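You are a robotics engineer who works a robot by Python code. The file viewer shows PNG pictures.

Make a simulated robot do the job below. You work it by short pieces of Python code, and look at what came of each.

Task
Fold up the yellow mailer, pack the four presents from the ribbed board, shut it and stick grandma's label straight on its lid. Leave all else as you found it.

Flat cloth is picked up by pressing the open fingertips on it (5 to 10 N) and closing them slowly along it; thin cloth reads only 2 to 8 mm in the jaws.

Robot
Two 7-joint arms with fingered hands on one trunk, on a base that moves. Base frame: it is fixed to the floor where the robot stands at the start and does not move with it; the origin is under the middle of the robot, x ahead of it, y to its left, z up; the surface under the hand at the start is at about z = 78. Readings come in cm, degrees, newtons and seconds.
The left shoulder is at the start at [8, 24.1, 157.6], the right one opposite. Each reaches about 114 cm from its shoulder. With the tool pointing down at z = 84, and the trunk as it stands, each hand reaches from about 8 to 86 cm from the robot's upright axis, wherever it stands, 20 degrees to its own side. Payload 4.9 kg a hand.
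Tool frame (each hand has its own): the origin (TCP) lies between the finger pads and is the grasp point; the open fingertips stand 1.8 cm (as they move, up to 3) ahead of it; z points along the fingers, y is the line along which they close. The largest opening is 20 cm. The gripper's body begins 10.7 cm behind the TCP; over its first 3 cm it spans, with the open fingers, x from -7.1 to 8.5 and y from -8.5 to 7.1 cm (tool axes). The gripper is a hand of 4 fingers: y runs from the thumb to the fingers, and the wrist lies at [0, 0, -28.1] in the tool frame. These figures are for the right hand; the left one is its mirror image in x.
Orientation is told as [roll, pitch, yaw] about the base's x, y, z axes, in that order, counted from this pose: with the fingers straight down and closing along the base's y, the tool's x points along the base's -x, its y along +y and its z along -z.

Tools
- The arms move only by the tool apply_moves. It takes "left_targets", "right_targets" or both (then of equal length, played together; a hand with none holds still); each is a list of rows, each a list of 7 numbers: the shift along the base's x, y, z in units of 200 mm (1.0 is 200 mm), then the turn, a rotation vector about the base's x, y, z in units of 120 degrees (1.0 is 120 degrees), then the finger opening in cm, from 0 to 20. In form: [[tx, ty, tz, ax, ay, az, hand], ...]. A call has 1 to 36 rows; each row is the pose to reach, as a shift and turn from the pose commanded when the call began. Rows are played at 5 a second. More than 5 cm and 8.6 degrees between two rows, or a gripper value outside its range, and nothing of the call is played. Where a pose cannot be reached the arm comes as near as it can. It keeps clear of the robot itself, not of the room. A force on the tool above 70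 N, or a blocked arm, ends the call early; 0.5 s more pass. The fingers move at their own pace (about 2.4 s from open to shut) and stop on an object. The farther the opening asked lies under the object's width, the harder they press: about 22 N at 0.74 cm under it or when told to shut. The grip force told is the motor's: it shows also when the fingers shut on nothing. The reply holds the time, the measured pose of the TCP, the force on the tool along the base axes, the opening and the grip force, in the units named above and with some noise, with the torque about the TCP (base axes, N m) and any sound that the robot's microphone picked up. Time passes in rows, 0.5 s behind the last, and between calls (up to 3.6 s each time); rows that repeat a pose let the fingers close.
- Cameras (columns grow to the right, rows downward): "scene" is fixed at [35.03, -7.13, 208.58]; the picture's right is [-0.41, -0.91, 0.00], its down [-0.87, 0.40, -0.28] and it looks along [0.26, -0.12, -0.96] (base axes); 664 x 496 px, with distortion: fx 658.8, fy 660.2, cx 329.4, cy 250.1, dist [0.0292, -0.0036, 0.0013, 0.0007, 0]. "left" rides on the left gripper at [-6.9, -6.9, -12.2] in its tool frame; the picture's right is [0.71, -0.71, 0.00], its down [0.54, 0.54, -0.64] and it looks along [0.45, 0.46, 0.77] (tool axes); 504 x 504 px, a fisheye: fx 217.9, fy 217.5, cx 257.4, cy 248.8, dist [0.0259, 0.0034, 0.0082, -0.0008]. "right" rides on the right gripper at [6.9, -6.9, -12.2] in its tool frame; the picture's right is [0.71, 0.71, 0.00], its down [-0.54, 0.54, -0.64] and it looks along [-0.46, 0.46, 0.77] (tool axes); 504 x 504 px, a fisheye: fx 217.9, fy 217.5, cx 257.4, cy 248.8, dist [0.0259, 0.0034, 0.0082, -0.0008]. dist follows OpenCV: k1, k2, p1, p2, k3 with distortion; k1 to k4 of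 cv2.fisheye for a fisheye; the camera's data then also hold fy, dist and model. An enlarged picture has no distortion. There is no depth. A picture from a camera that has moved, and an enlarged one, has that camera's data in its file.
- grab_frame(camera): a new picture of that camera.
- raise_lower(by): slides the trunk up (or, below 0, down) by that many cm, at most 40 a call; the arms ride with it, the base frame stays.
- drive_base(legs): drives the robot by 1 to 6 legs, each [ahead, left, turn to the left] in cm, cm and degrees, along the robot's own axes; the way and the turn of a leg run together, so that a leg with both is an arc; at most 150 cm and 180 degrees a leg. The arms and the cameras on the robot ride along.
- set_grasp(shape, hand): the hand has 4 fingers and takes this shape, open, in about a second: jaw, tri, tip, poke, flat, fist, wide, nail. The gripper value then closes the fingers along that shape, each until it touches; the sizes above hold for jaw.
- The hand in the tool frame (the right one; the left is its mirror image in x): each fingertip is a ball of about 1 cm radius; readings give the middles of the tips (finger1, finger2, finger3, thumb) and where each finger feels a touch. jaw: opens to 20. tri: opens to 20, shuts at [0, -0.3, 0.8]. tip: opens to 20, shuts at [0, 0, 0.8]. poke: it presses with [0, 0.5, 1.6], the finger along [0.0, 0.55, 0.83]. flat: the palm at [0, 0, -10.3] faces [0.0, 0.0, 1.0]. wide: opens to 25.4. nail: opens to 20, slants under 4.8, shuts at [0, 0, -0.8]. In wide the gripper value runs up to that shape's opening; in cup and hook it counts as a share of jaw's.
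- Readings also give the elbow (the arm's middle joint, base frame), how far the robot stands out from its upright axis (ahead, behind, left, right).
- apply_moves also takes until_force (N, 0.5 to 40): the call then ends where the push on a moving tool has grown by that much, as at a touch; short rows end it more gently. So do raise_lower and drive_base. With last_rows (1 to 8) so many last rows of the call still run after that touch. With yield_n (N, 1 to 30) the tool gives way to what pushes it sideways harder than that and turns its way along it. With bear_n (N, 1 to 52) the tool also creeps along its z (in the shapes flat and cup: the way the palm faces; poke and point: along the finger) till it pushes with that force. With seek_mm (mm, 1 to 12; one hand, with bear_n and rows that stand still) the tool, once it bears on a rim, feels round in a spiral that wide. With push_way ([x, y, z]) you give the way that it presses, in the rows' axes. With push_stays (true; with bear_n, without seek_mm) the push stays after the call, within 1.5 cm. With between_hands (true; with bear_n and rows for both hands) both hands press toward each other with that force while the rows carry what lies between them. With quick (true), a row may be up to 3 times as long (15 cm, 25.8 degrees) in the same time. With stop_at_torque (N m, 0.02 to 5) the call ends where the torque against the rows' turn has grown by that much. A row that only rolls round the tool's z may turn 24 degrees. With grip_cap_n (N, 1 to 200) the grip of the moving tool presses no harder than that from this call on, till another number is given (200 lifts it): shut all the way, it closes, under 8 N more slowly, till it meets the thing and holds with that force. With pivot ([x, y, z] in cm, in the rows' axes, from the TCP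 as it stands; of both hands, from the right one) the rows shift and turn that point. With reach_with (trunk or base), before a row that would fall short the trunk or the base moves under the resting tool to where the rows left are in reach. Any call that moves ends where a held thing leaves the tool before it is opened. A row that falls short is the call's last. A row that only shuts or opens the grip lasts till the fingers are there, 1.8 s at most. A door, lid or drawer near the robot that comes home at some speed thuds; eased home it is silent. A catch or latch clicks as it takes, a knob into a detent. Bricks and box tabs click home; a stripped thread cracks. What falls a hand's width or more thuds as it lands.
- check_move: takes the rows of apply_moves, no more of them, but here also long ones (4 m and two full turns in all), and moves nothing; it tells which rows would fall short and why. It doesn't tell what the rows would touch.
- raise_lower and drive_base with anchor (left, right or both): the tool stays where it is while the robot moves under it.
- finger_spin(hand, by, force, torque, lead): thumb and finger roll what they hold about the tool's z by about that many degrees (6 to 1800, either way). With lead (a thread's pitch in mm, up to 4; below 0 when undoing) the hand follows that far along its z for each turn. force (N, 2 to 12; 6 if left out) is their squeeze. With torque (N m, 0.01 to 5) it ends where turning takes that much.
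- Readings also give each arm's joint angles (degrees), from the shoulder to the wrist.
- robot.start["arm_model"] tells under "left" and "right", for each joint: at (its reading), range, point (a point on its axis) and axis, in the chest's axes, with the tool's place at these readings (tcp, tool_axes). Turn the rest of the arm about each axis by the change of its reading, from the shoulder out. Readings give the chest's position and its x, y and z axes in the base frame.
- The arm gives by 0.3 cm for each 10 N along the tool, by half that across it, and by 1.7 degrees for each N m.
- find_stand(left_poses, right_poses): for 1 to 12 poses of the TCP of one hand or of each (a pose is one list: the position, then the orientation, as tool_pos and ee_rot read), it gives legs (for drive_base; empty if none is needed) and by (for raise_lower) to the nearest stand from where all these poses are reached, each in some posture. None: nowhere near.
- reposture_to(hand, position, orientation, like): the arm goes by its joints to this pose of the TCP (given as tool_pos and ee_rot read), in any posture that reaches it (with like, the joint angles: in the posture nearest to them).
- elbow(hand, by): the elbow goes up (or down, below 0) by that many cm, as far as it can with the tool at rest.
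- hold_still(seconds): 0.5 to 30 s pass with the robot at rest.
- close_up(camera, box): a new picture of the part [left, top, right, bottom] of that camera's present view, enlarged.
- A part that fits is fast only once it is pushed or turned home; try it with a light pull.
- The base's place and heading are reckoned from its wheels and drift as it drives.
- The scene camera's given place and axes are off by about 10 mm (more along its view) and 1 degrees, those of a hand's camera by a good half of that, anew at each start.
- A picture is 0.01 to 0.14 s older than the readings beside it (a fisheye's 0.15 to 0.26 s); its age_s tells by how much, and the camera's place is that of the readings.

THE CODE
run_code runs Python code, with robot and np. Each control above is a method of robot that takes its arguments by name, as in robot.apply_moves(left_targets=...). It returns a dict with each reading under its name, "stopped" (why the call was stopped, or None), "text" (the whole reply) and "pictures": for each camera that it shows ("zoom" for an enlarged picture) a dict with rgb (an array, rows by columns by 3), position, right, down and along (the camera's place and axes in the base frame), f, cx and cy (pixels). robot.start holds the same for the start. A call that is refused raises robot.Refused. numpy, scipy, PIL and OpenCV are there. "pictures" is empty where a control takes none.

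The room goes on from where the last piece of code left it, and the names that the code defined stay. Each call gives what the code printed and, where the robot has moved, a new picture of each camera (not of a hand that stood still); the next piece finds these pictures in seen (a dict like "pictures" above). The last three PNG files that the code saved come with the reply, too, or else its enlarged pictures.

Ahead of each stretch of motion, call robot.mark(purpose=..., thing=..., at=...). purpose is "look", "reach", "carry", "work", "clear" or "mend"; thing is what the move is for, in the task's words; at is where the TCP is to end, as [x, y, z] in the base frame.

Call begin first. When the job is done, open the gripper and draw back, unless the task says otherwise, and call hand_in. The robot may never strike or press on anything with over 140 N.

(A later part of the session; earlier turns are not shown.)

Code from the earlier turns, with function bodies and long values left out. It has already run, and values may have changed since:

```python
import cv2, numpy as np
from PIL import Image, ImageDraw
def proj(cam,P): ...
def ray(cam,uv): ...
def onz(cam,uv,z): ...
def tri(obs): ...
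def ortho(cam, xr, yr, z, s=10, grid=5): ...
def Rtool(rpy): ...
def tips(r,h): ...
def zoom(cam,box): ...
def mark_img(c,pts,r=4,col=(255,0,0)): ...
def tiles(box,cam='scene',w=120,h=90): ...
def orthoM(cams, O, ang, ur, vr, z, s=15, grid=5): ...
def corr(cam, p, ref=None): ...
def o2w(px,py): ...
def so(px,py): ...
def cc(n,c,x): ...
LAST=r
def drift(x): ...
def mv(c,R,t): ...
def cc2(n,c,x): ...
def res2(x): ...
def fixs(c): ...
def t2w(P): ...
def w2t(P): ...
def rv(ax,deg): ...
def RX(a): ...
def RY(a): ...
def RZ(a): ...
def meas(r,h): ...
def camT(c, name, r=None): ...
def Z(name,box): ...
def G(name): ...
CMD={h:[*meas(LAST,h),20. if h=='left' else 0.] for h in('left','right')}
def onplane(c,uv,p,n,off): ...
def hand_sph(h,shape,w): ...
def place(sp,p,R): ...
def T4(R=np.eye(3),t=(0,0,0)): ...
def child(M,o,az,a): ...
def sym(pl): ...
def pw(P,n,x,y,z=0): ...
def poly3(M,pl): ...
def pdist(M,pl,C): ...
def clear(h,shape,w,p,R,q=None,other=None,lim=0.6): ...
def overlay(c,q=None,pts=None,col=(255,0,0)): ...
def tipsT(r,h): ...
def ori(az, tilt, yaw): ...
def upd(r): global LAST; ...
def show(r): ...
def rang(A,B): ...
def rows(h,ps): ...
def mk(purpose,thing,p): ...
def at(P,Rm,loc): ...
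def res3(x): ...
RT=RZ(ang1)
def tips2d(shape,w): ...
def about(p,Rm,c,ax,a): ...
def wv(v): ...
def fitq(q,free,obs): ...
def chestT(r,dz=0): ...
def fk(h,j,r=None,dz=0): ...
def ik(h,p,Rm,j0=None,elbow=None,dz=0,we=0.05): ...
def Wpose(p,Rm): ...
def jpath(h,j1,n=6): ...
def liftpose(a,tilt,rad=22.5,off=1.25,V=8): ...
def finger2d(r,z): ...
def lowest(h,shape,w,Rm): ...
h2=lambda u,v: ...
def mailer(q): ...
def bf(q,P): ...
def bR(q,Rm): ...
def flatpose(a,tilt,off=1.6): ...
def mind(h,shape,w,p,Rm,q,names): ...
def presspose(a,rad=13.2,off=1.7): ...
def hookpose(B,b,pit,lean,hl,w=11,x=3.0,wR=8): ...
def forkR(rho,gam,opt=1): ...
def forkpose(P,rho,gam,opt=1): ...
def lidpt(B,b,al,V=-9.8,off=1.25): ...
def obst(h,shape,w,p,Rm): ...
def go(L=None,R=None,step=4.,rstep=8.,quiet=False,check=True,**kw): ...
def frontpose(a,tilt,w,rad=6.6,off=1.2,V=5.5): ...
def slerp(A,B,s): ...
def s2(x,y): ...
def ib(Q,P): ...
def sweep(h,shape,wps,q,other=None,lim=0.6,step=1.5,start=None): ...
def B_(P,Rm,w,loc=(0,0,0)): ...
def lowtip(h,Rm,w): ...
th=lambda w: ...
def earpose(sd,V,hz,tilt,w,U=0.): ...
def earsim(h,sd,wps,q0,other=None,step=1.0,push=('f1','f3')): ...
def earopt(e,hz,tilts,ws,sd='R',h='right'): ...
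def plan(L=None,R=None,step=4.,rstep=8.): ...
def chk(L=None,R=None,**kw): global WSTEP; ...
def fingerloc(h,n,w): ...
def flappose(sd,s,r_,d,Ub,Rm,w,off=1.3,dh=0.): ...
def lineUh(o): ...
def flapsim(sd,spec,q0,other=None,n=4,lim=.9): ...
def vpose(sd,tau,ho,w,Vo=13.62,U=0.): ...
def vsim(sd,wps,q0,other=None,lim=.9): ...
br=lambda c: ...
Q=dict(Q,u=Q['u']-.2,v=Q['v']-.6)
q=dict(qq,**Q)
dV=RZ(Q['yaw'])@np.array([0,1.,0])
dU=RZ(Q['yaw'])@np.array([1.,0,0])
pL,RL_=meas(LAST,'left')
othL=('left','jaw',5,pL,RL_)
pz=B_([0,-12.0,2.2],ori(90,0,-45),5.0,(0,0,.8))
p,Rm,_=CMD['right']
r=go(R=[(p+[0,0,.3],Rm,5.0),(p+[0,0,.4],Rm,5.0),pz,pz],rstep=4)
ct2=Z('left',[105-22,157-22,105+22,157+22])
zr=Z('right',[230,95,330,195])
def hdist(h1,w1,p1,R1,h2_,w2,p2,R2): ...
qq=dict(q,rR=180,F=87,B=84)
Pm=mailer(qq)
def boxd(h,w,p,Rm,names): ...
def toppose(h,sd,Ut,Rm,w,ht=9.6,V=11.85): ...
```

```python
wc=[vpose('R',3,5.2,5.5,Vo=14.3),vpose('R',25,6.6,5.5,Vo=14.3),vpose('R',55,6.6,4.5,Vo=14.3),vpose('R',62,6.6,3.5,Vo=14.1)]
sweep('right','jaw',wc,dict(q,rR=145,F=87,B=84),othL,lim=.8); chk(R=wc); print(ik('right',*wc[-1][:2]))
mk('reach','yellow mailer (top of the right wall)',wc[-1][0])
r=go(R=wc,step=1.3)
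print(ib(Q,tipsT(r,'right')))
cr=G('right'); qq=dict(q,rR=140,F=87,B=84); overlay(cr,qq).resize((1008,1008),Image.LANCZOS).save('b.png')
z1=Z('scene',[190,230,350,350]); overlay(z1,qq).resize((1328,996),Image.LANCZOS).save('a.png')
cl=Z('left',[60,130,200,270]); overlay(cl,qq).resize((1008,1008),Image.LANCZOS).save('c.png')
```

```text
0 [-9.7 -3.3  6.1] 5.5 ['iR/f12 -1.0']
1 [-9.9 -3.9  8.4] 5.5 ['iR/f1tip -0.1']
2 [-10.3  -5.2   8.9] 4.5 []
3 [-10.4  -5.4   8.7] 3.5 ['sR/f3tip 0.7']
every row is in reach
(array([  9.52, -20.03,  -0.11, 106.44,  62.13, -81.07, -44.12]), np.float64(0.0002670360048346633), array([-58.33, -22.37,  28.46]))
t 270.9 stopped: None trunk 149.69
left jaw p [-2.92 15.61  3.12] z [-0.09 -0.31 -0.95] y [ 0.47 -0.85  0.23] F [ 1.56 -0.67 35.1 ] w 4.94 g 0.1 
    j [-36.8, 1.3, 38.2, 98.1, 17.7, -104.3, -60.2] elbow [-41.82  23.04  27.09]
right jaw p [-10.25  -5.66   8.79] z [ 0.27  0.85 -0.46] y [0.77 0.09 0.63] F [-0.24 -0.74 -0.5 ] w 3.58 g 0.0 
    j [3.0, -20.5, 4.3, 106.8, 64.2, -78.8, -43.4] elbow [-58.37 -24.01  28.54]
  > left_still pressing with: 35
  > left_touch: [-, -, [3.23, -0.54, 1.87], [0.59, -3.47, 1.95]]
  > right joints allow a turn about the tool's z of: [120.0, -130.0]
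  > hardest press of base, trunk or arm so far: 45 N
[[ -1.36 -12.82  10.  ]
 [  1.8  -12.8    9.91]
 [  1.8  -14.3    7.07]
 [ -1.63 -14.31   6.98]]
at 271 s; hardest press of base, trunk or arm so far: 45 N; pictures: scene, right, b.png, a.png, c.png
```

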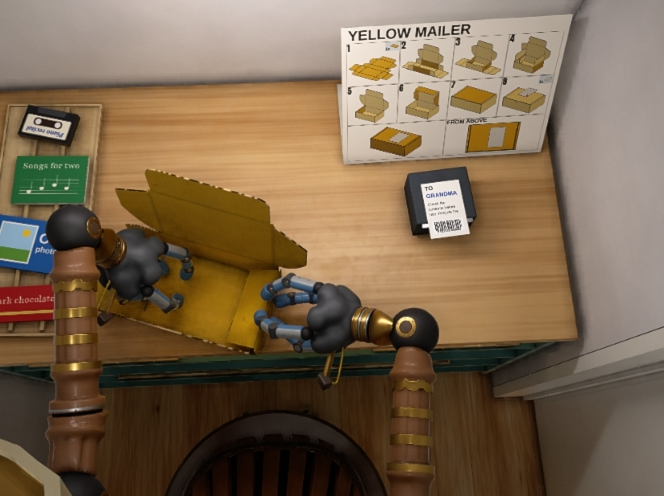

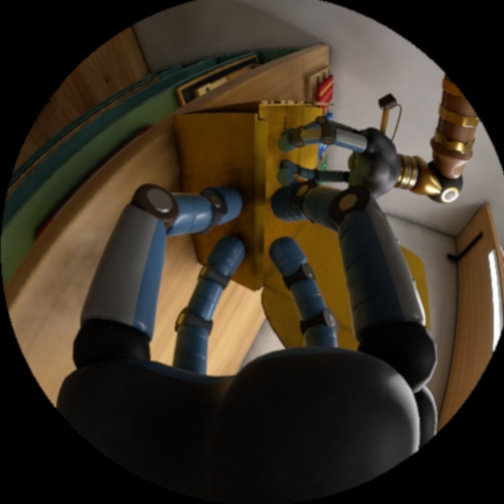

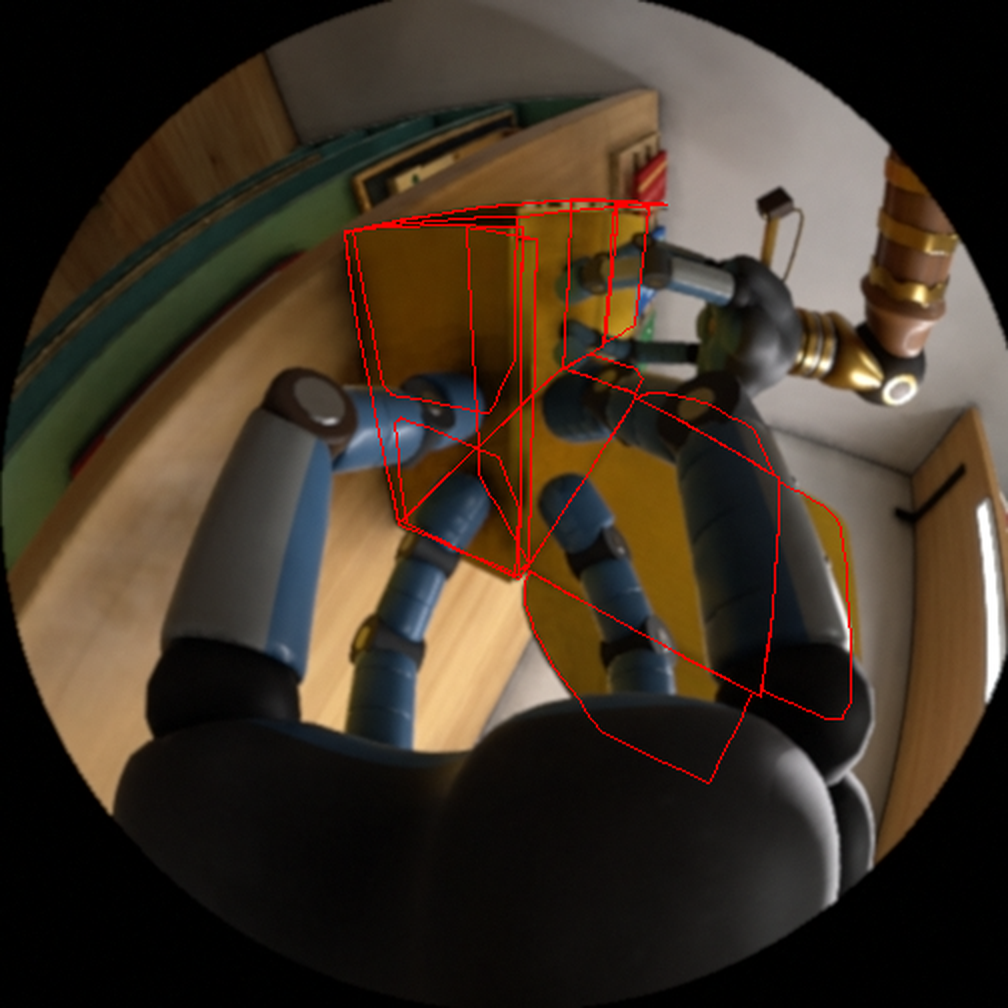

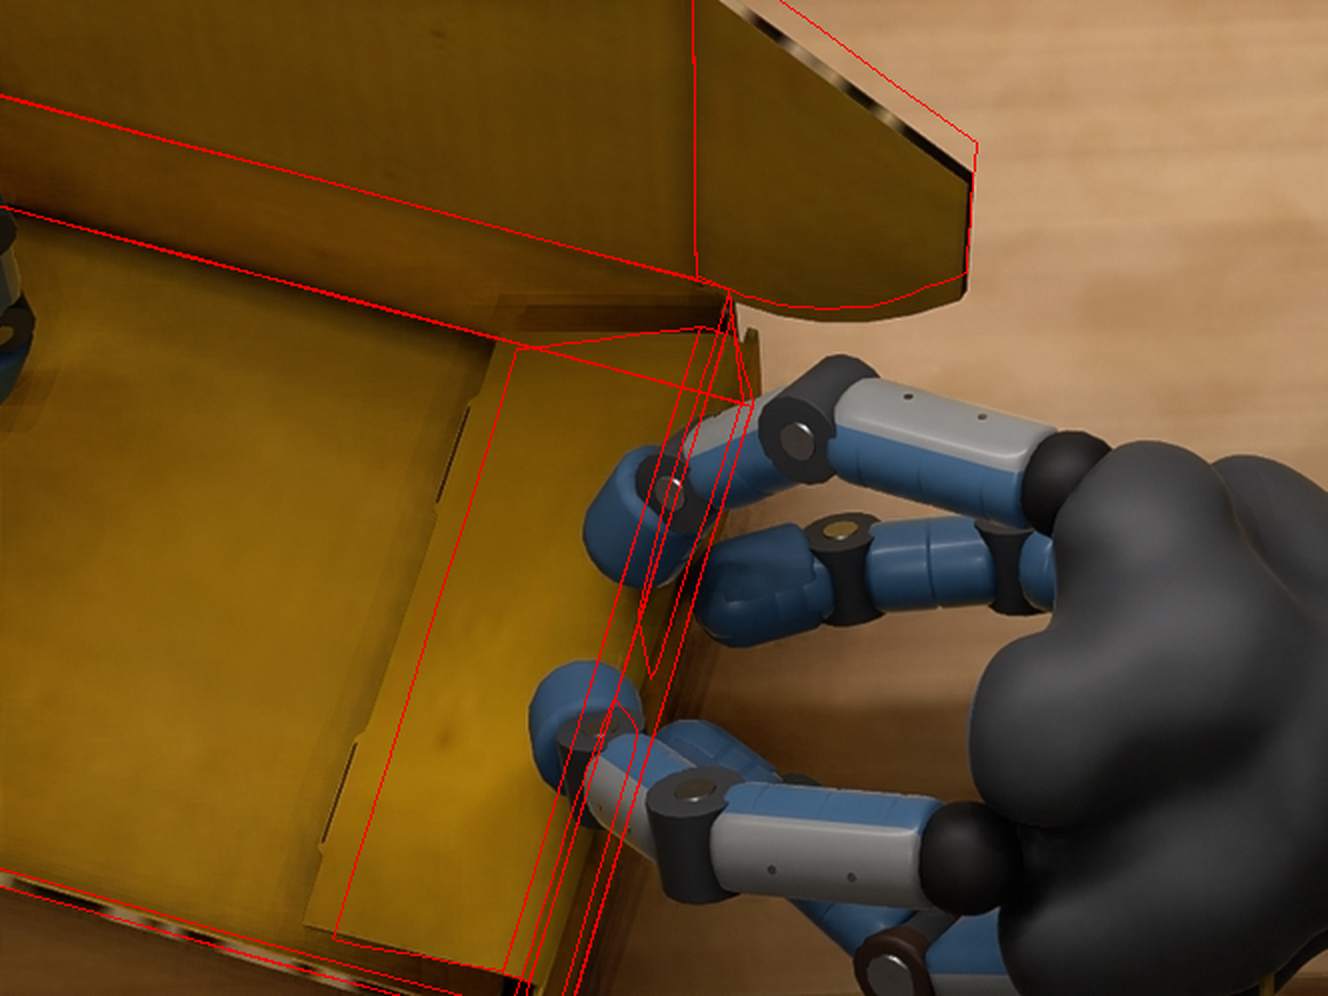

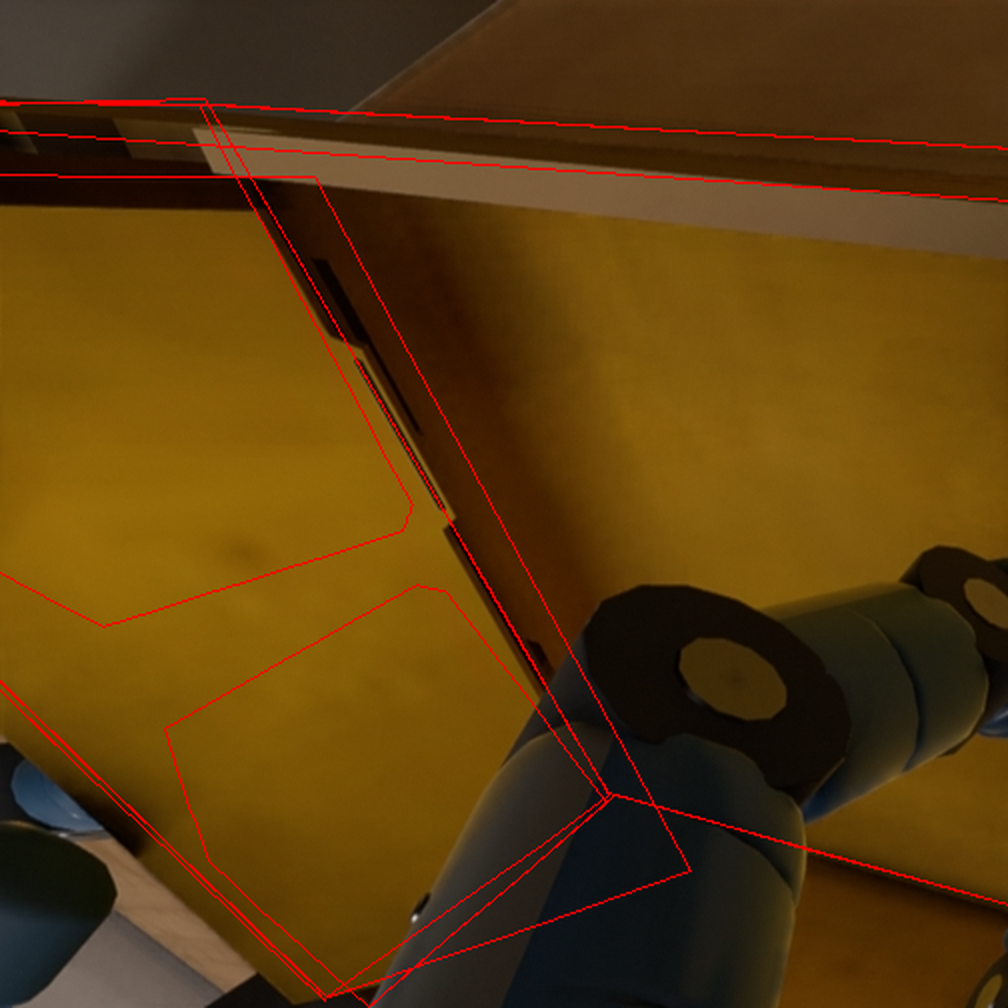

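```python
r=robot.hold_still(seconds=.5); upd(r); print(r['right_fingertips'],r['right_opening'])
T=ib(Q,tipsT(r,'right')); print(T)
pc=vpose('R',58,6.85,3.5,Vo=13.7)
def pushpose(sd,r_,d,tl,off=1.55,w=0):
    h='left' if sd=='R' else 'right'; s=1 if sd=='L' else -1; a=np.radians(r_-90)
    c=np.array([0,s*11.8,8.25])+d*np.array([0,-s*np.cos(a),-np.sin(a)])+off*np.array([0,-s*np.sin(a),np.cos(a)])
    return B_(c,ori(90*s,tl,-135 if h=='left' else -45),w,(0,0,.8))
wl=[B_([0,5.5,5.5],ori(-90,26,-135),3),pushpose('R',122,6,42,off=3.0),pushpose('R',135,5.9,44),pushpose('R',150,5.9,46),pushpose('R',165,6.0,48),pushpose('R',179,6.15,50)]
sweep('left','jaw',wl,[dict(q,rR=x,F=87,B=84) for x in(128,128,135,150,165,180)],('right','jaw',3.5,pc[0],pc[1]),lim=1.0); chk(L=wl); print(ik('left',*wl[-1][:2]))
```

```text
[[2.69, 0.04, 0.82], [0.02, 2.65, 0.71], [-2.84, 0.05, 0.8], [-0.05, -2.66, 0.7]] 3.49
[[ -1.7  -12.42  10.12]
 [  2.03 -12.55  10.12]
 [  2.2  -14.26   6.66]
 [ -1.68 -14.31   6.76]]
0 [-4.5 13.   5.5] 3 ['table/thtip 0.7', 'base/f3tip 0.5']
1 [-7.5  3.4  8.2] 0 []
2 [-8.   2.1  5.7] 0 ['iR/f1tip 0.4']
3 [-8.3  1.2  4.5] 0 ['iR/f1tip 0.3', 'hand f11/f1tip 3.0']
4 [-8.6  0.   3.4] 0 ['iR/f1tip 0.1', 'hand f11/f1tip 2.5']
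5 [-9.  -1.3  2.6] 0 ['table/f3tip 0.6', 'base/f3tip 0.4', 'iR/f1tip -0.0', 'hand f11/f1tip 1.9', 'eFR/f1tip 0.4', 'eBR/f2tip 0.4', 'sR/f1tip 0.6']
every row is in reach
(array([-40.41,  -0.45,  34.09,  87.09,  49.4 , -96.7 , -54.74]), np.float64(8.089279817480325e-05), array([-43.26,  23.68,  27.04]))
at 271 s; hardest press of base, trunk or arm so far: 45 N; pictures: scene
```

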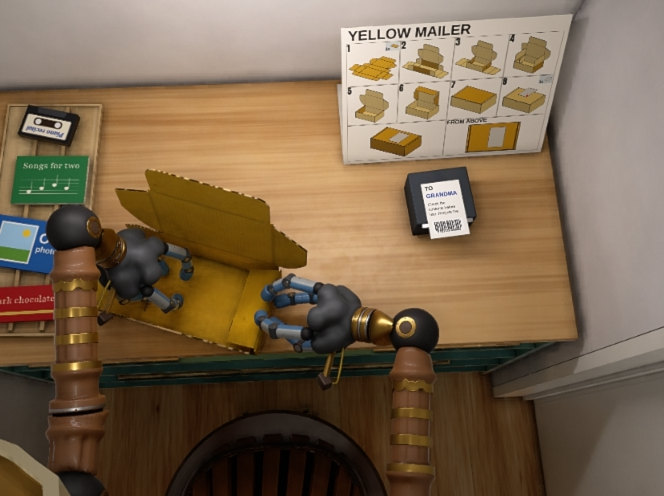

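```python
pc=vpose('R',61,6.6,3.5,Vo=13.72)
mk('reach','yellow mailer (top of the right wall)',pc[0])
r=go(R=[pc],step=.4,quiet=True); print(RT.T@np.array(r['right_ft_force']),r.get('right_touch'),ib(Q,tipsT(r,'right')))
mk('reach','yellow mailer (right inner panel)',wl[1][0])
r=go(L=[B_([0,6,6.3],ori(-90,24,-135),3),wl[1]],step=[1.5,2])
print(ib(Q,tipsT(r,'left')))
cl=G('left'); qq=dict(q,rR=128,F=87,B=84); overlay(cl,qq).resize((1008,1008),Image.LANCZOS).save('c.png')
```

```text
[-0.84 -1.95  0.3 ] [None, None, [-2.73, 0.64, 1.96], None] [[ -2.02 -11.82   9.88]
 [  1.71 -11.95   9.89]
 [  1.88 -13.76   6.48]
 [ -2.01 -13.8    6.58]]
t 274.7 stopped: None trunk 149.75
left jaw p [-7.75  3.86  7.73] z [-0.21 -0.65 -0.73] y [ 0.52 -0.71  0.48] F [-0.88 -0.78  0.4 ] w 0.0 g 21.0 
    j [-37.6, -1.0, 34.6, 98.5, 43.9, -105.9, -50.1] elbow [-43.39  23.94  26.99]
right jaw p [-10.08  -4.84   8.52] z [ 0.27  0.83 -0.49] y [0.78 0.11 0.62] F [-0.25 -1.28  0.  ] w 3.51 g 0.0 
    j [2.5, -20.8, 3.3, 107.9, 62.0, -78.0, -41.5] elbow [-58.44 -23.88  28.31]
  > left joints allow a turn about the tool's z of: [120.0, -220.0]
  > hardest press of base, trunk or arm so far: 45 N
[[-1.09 -5.44  7.47]
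 [ 0.34 -5.44  7.45]
 [ 0.56 -4.39  6.41]
 [-1.04 -4.37  6.5 ]]
at 275 s; hardest press of base, trunk or arm so far: 45 N; pictures: scene, right, left, c.png
```

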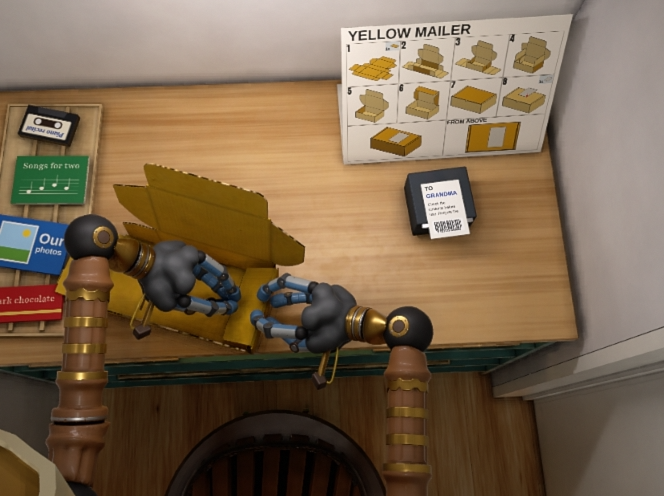

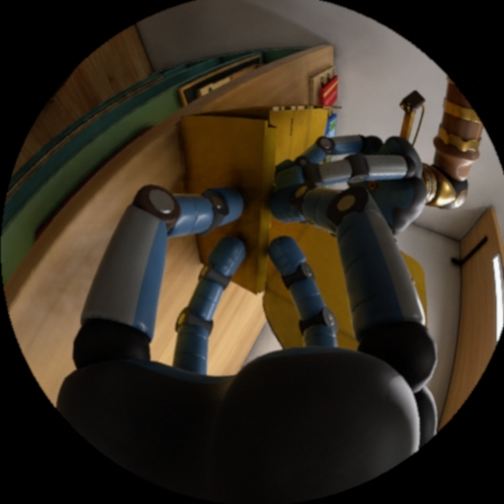

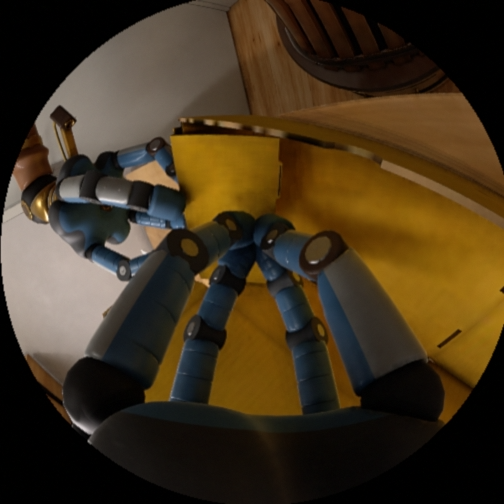

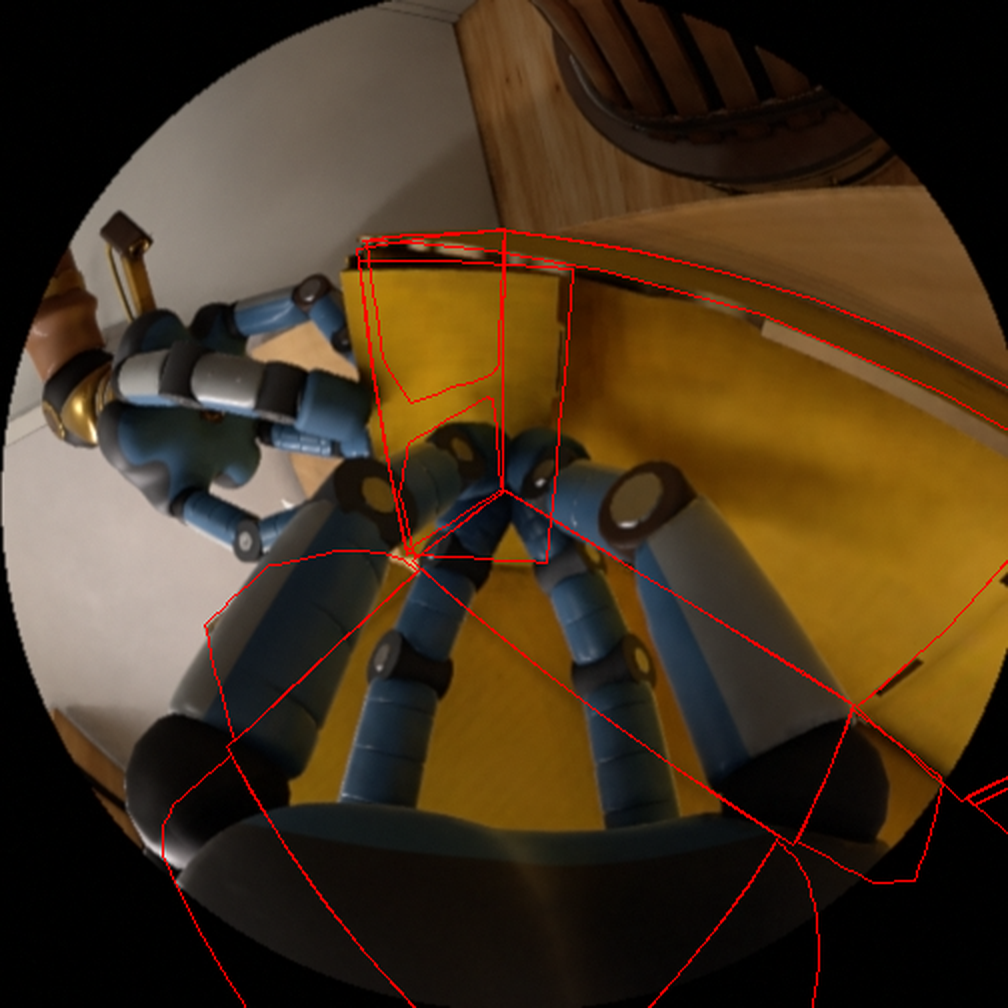

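```python
wp=wl[2:]+[pushpose('R',183,6.15,50)]
mk('work','yellow mailer (right inner panel)',wp[-1][0])
r=go(L=wp,step=[1,.9,.7,.4,.25],until_force=14)
print(ib(Q,tipsT(r,'left')),ib(Q,tipsT(r,'right')))
cl=G('left'); qq=dict(q,rR=180,F=87,B=84); overlay(cl,qq).resize((1008,1008),Image.LANCZOS).save('c.png')
u,v=proj(cl,pw(mailer(qq),'iR',7.9,-4.6)); ct=Z('left',[u-40,v-40,u+40,v+40]); br(ct).resize((1008,1008),Image.LANCZOS).save('a.png')
```

```text
t 279.1 stopped: stopped in row 14 (left hand): the force on the tool changed by as much as was asked; the commanded pose now lies on the row's line, as far along as the tool got trunk 149.74
left jaw p [-8.97 -1.43  2.68] z [-0.23 -0.73 -0.64] y [ 0.53 -0.65  0.54] F [1.47 2.52 2.4 ] w 0.0 g 22.1 
    j [-38.7, -1.3, 31.8, 88.3, 50.0, -96.3, -54.3] elbow [-43.52  23.91  26.67]
right jaw p [-10.36  -5.4    8.55] z [ 0.27  0.83 -0.5 ] y [0.78 0.11 0.61] F [-0.3  -2.49 -0.6 ] w 3.44 g 0.1 
    j [2.6, -20.9, 3.7, 108.4, 61.4, -78.3, -41.2] elbow [-58.73 -24.32  28.32]
  > right_touch: [-, -, [-2.55, 0.62, 2.01], [0.55, -2.91, 2.04]]
  > left joints allow a turn about the tool's z of: [110.0, -220.0]
  > hardest press of base, trunk or arm so far: 45 N
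  > stopped in row 14 (left hand): the force on the tool changed by as much as was asked; the commanded pose now lies on the row's line, as far along as the tool got
[[ -0.64 -10.82   2.63]
 [  0.78 -10.75   2.58]
 [  0.95  -9.83   1.45]
 [ -0.42  -9.97   1.66]] [[ -1.85 -12.17   9.83]
 [  1.88 -12.31   9.84]
 [  1.84 -14.1    6.48]
 [ -1.85 -14.19   6.55]]
at 279 s; hardest press of base, trunk or arm so far: 45 N; pictures: scene, right, left, c.png, a.png
```

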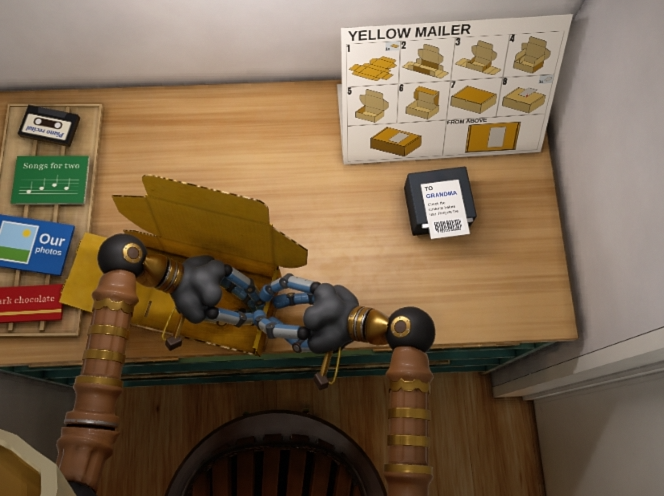

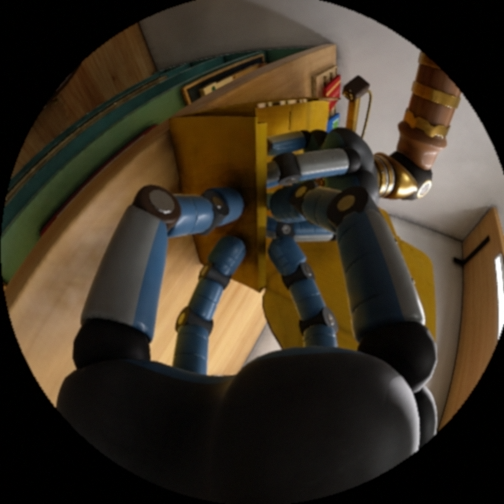

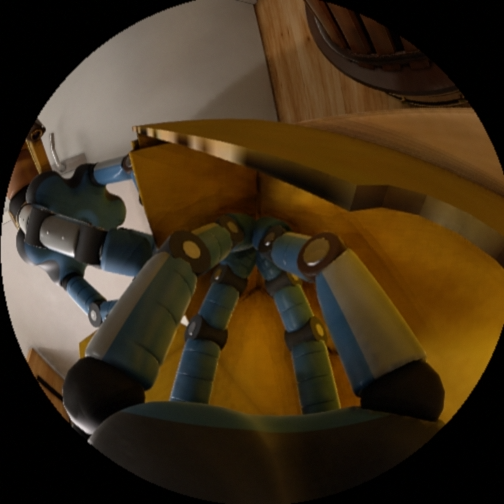

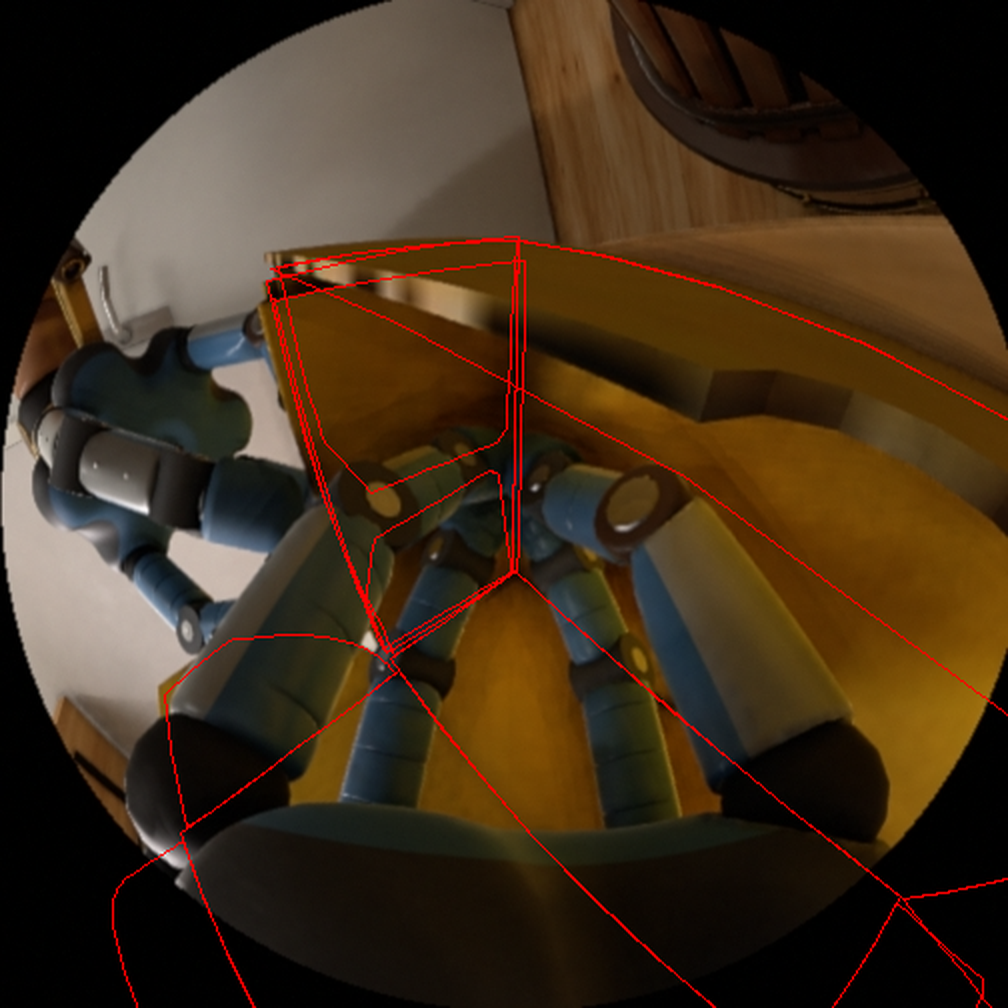

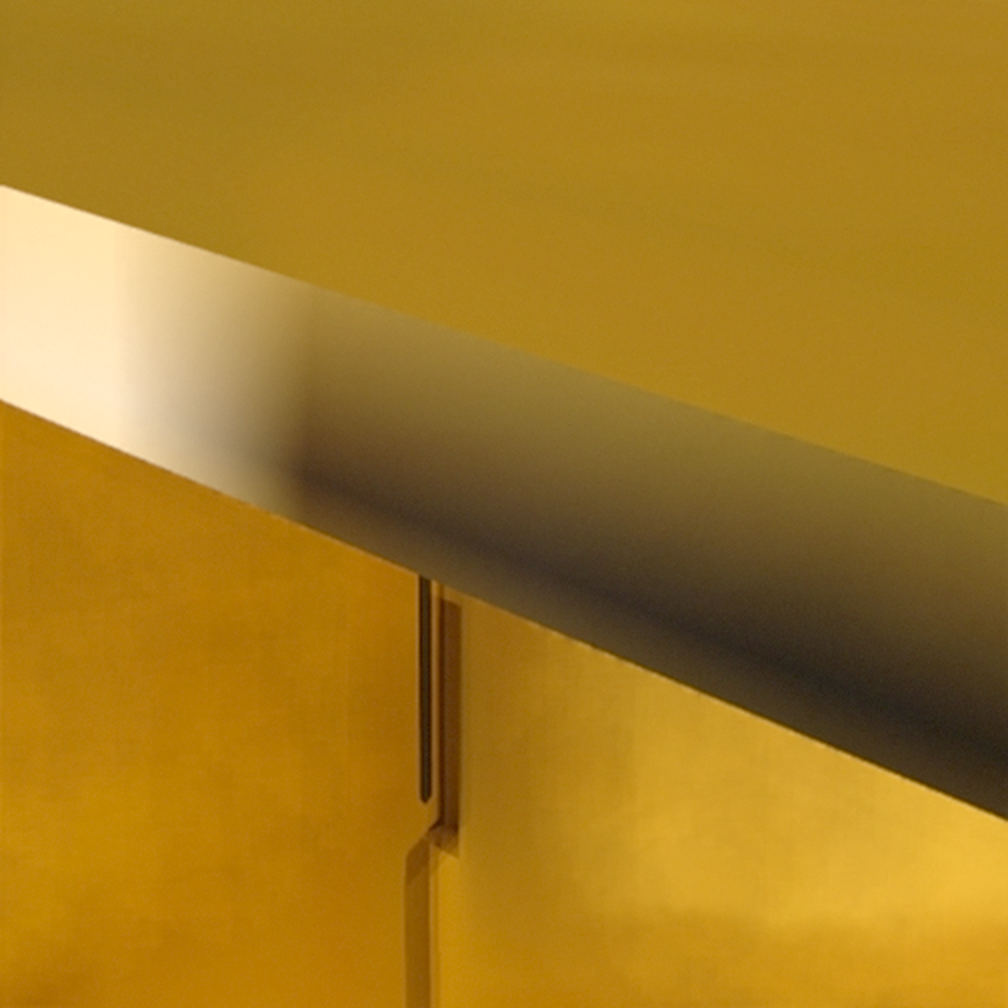

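```python
p,Rm,_=CMD['right']; pz=(p+[0,0,-.3],Rm,3.5)
mk('work','yellow mailer (right wall, tabs into slots)',p+[0,0,-1])
r=go(R=[pz]*6,bear_n=25,push_way=[0,0,-1],push_stays=True)
print(r['right_fingertips']); print(ib(Q,tipsT(r,'right')))
ct=Z('left',[u-30,v-20,u+30,v+40]); br(ct).resize((1008,1008),Image.LANCZOS).save('a.png')
cr=G('right'); Image.fromarray(cr['rgb']).resize((1008,1008),Image.LANCZOS).save('b.png')
```

```text
t 280.8 stopped: None trunk 149.74
left jaw p [-9.07 -1.31  2.68] z [-0.23 -0.73 -0.64] y [ 0.54 -0.65  0.54] F [ 0.99  1.04 -1.2 ] w 0.0 g 22.0 
    j [-38.7, -1.2, 31.9, 88.1, 49.8, -96.2, -54.4] elbow [-43.28  23.71  27.07]
right jaw p [-10.14  -5.39   7.04] z [ 0.27  0.83 -0.48] y [0.78 0.1  0.62] F [-1.29 -2.45 19.1 ] w 3.66 g 0.1 
    j [2.7, -20.3, 3.8, 105.2, 63.0, -77.3, -44.1] elbow [-58.48 -24.14  28.43]
  > left_mean force: [1.19, 1.69, -0.97]
  > right_mean force: [-2.59, -2.34, 14.16]
  > right_still pressing with: 25
  > right_touch: [[2.65, -0.12, 0.94], [0.1, 2.59, 0.97], [-2.5, 0.51, 1.84], -]
  > right joints allow a turn about the tool's z of: [120.0, -130.0]
  > heard: click, click
  > hardest press of base, trunk or arm so far: 45 N
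[[3.2, 0.35, 1.0], [0.6, 2.99, 0.83], [-2.68, -0.09, 0.73], [-0.04, -2.84, 0.81]]
[[ -1.8  -11.68   8.75]
 [  1.9  -11.85   8.88]
 [  2.04 -14.1    4.98]
 [ -1.77 -14.04   4.86]]
at 281 s; hardest press of base, trunk or arm so far: 45 N; pictures: scene, right, a.png, b.png
```

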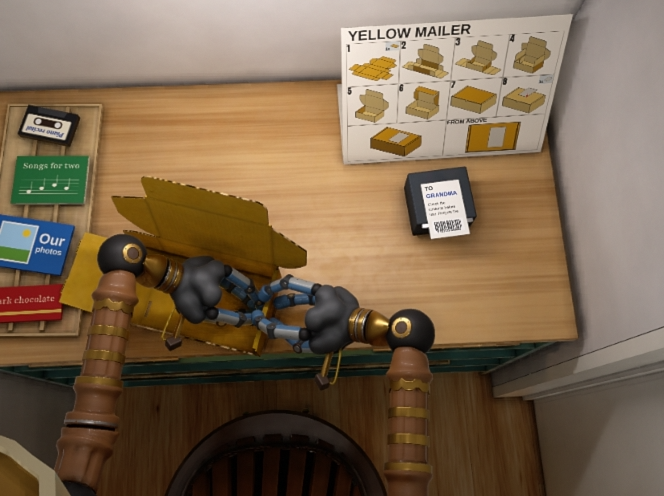

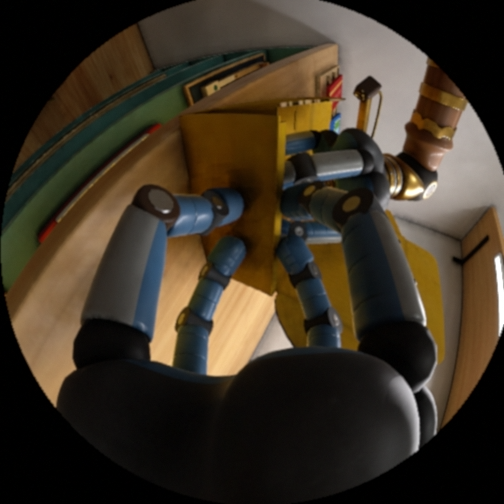

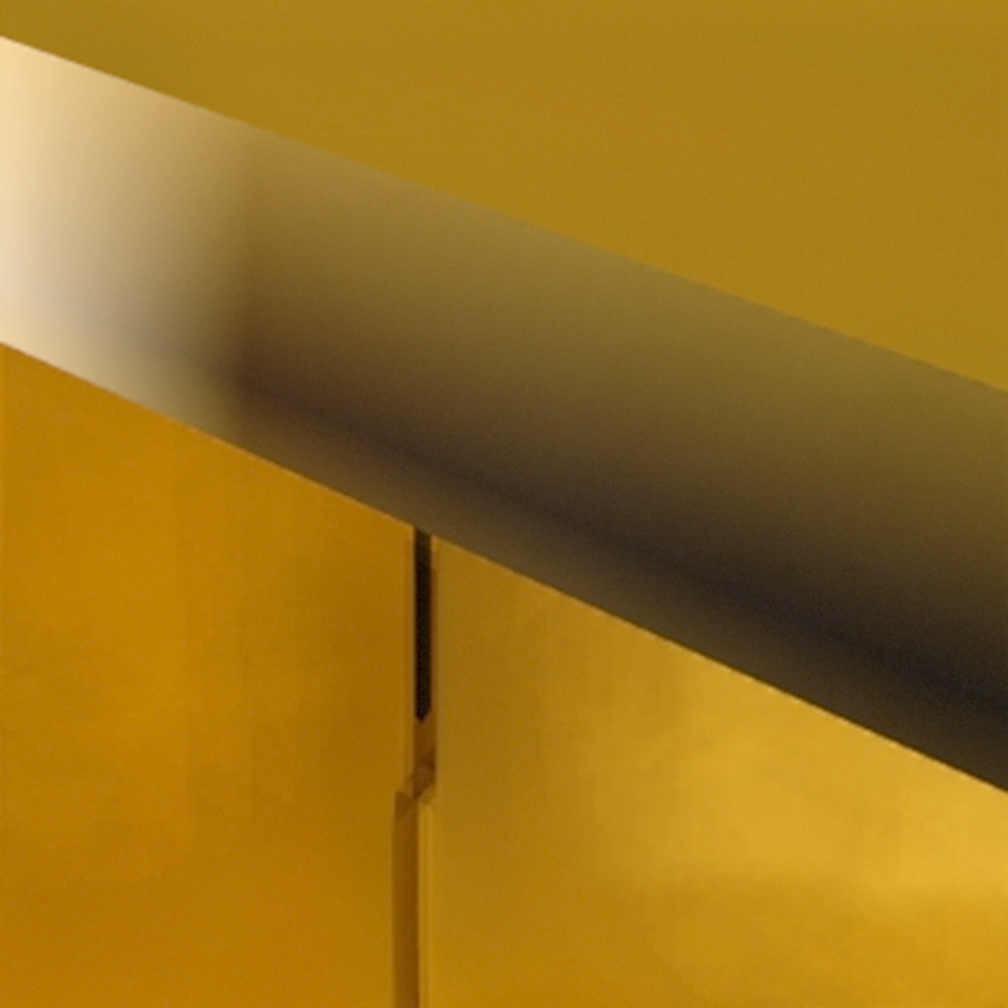

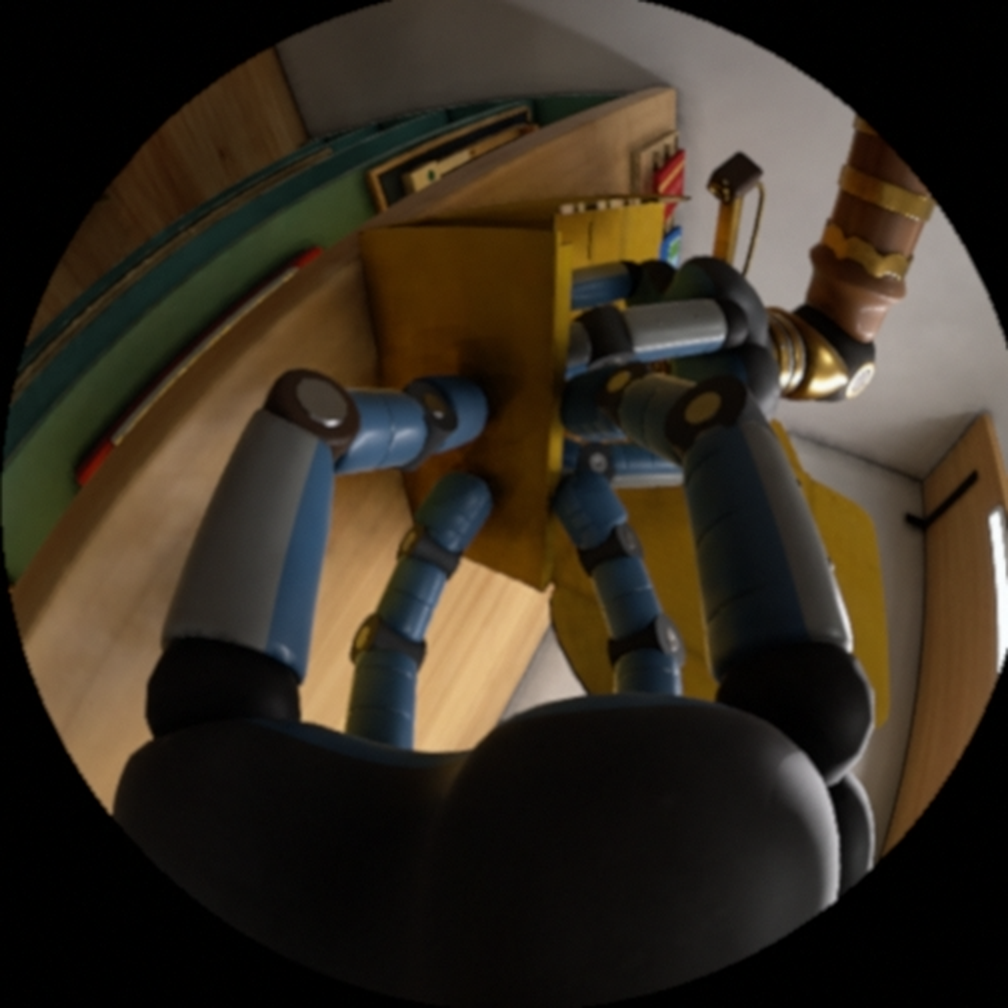

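```python
p,Rm,_=CMD['right']
r=go(R=[(p,Rm,3.5)]*3,bear_n=4,push_way=[0,0,-1])
print(ib(Q,tipsT(r,'left')),ib(Q,tipsT(r,'right')))
z1=Z('scene',[40,160,380,415]); qq=dict(q,rR=180,F=89,B=87,lid=-8); overlay(z1,qq).resize((1328,996),Image.LANCZOS).save('a.png')
```

```text
t 281.9 stopped: None trunk 149.73
left jaw p [-9.06 -1.34  2.7 ] z [-0.23 -0.73 -0.64] y [ 0.54 -0.65  0.54] F [ 0.08  1.97 -1.  ] w 0.0 g 21.7 
    j [-38.7, -1.3, 31.8, 88.2, 49.9, -96.2, -54.4] elbow [-43.28  23.71  27.07]
right jaw p [-10.3   -5.38   7.48] z [ 0.27  0.83 -0.49] y [0.78 0.12 0.62] F [-1.13 -4.21 13.2 ] w 3.42 g 0.1 
    j [2.5, -20.5, 3.8, 106.5, 61.9, -77.7, -43.0] elbow [-58.42 -24.28  28.29]
  > left_mean force: [0.9, 1.28, -1.04]
  > right_mean force: [-2.09, -2.54, 13.97]
  > right_touch: [[2.38, -0.42, 1.05], [-0.26, 2.48, 1.15], [-2.82, 0.56, 2.02], [0.6, -3.13, 1.97]]
  > right joints allow a turn about the tool's z of: [110.0, -130.0]
  > heard: click, click
  > hardest press of base, trunk or arm so far: 45 N
[[ -0.75 -10.76   2.65]
 [  0.66 -10.69   2.6 ]
 [  0.84  -9.77   1.47]
 [ -0.53  -9.91   1.68]] [[ -1.95 -11.95   8.88]
 [  1.95 -12.01   8.9 ]
 [  2.03 -14.11   5.22]
 [ -1.99 -14.03   5.3 ]]
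at 282 s; hardest press of base, trunk or arm so far: 45 N; pictures: scene, right, a.png
```

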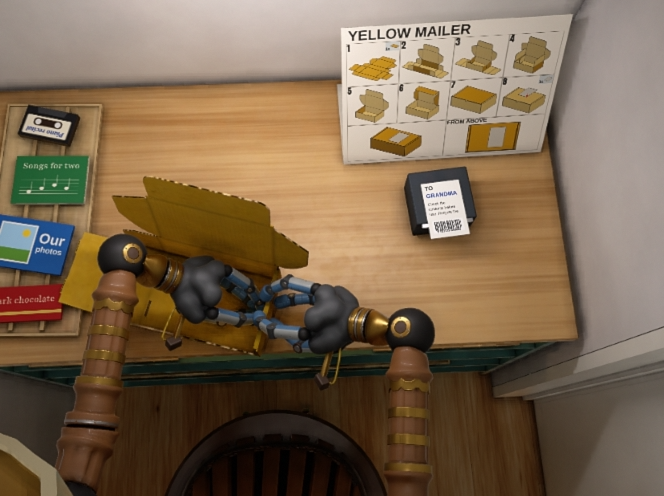

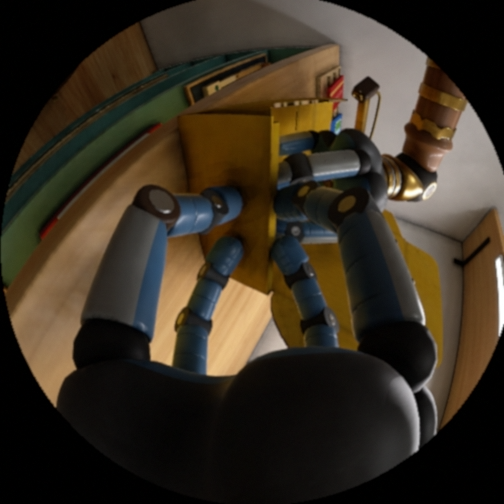

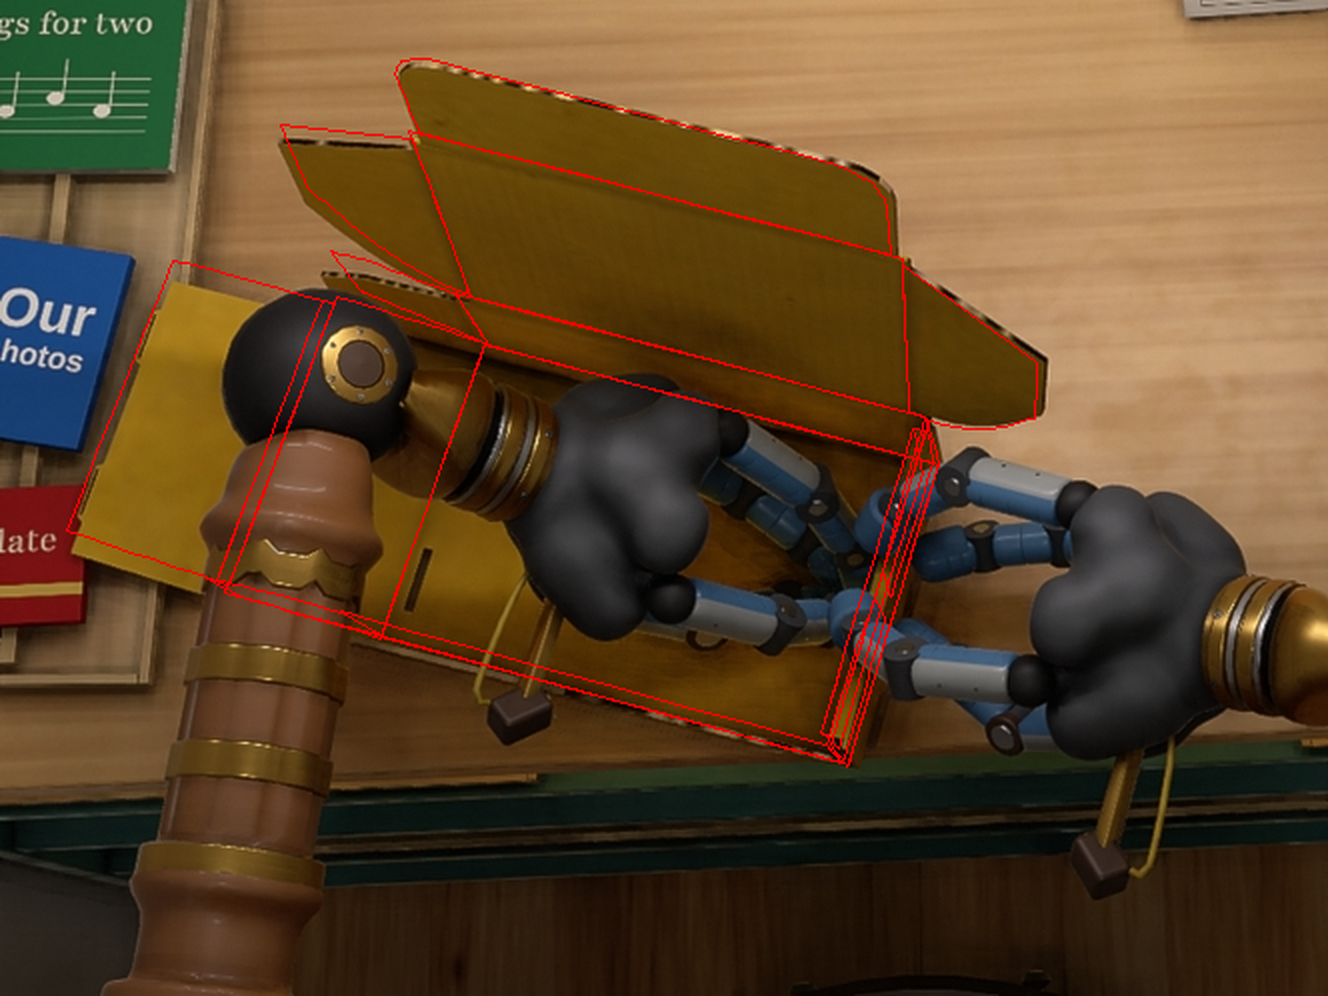

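```python
ct=Z('left',[u-30,v-20,u+30,v+40]); br(ct).resize((1008,1008),Image.LANCZOS).save('a.png')
zr=Z('right',[230,85,310,165]); br(zr).resize((1008,1008),Image.LANCZOS).save('b.png'); print([k_ for k_ in LAST if 'hear' in k_ or 'sound' in k_])
```

```text
['heard']
at 282 s; hardest press of base, trunk or arm so far: 45 N; pictures: a.png, b.png
```

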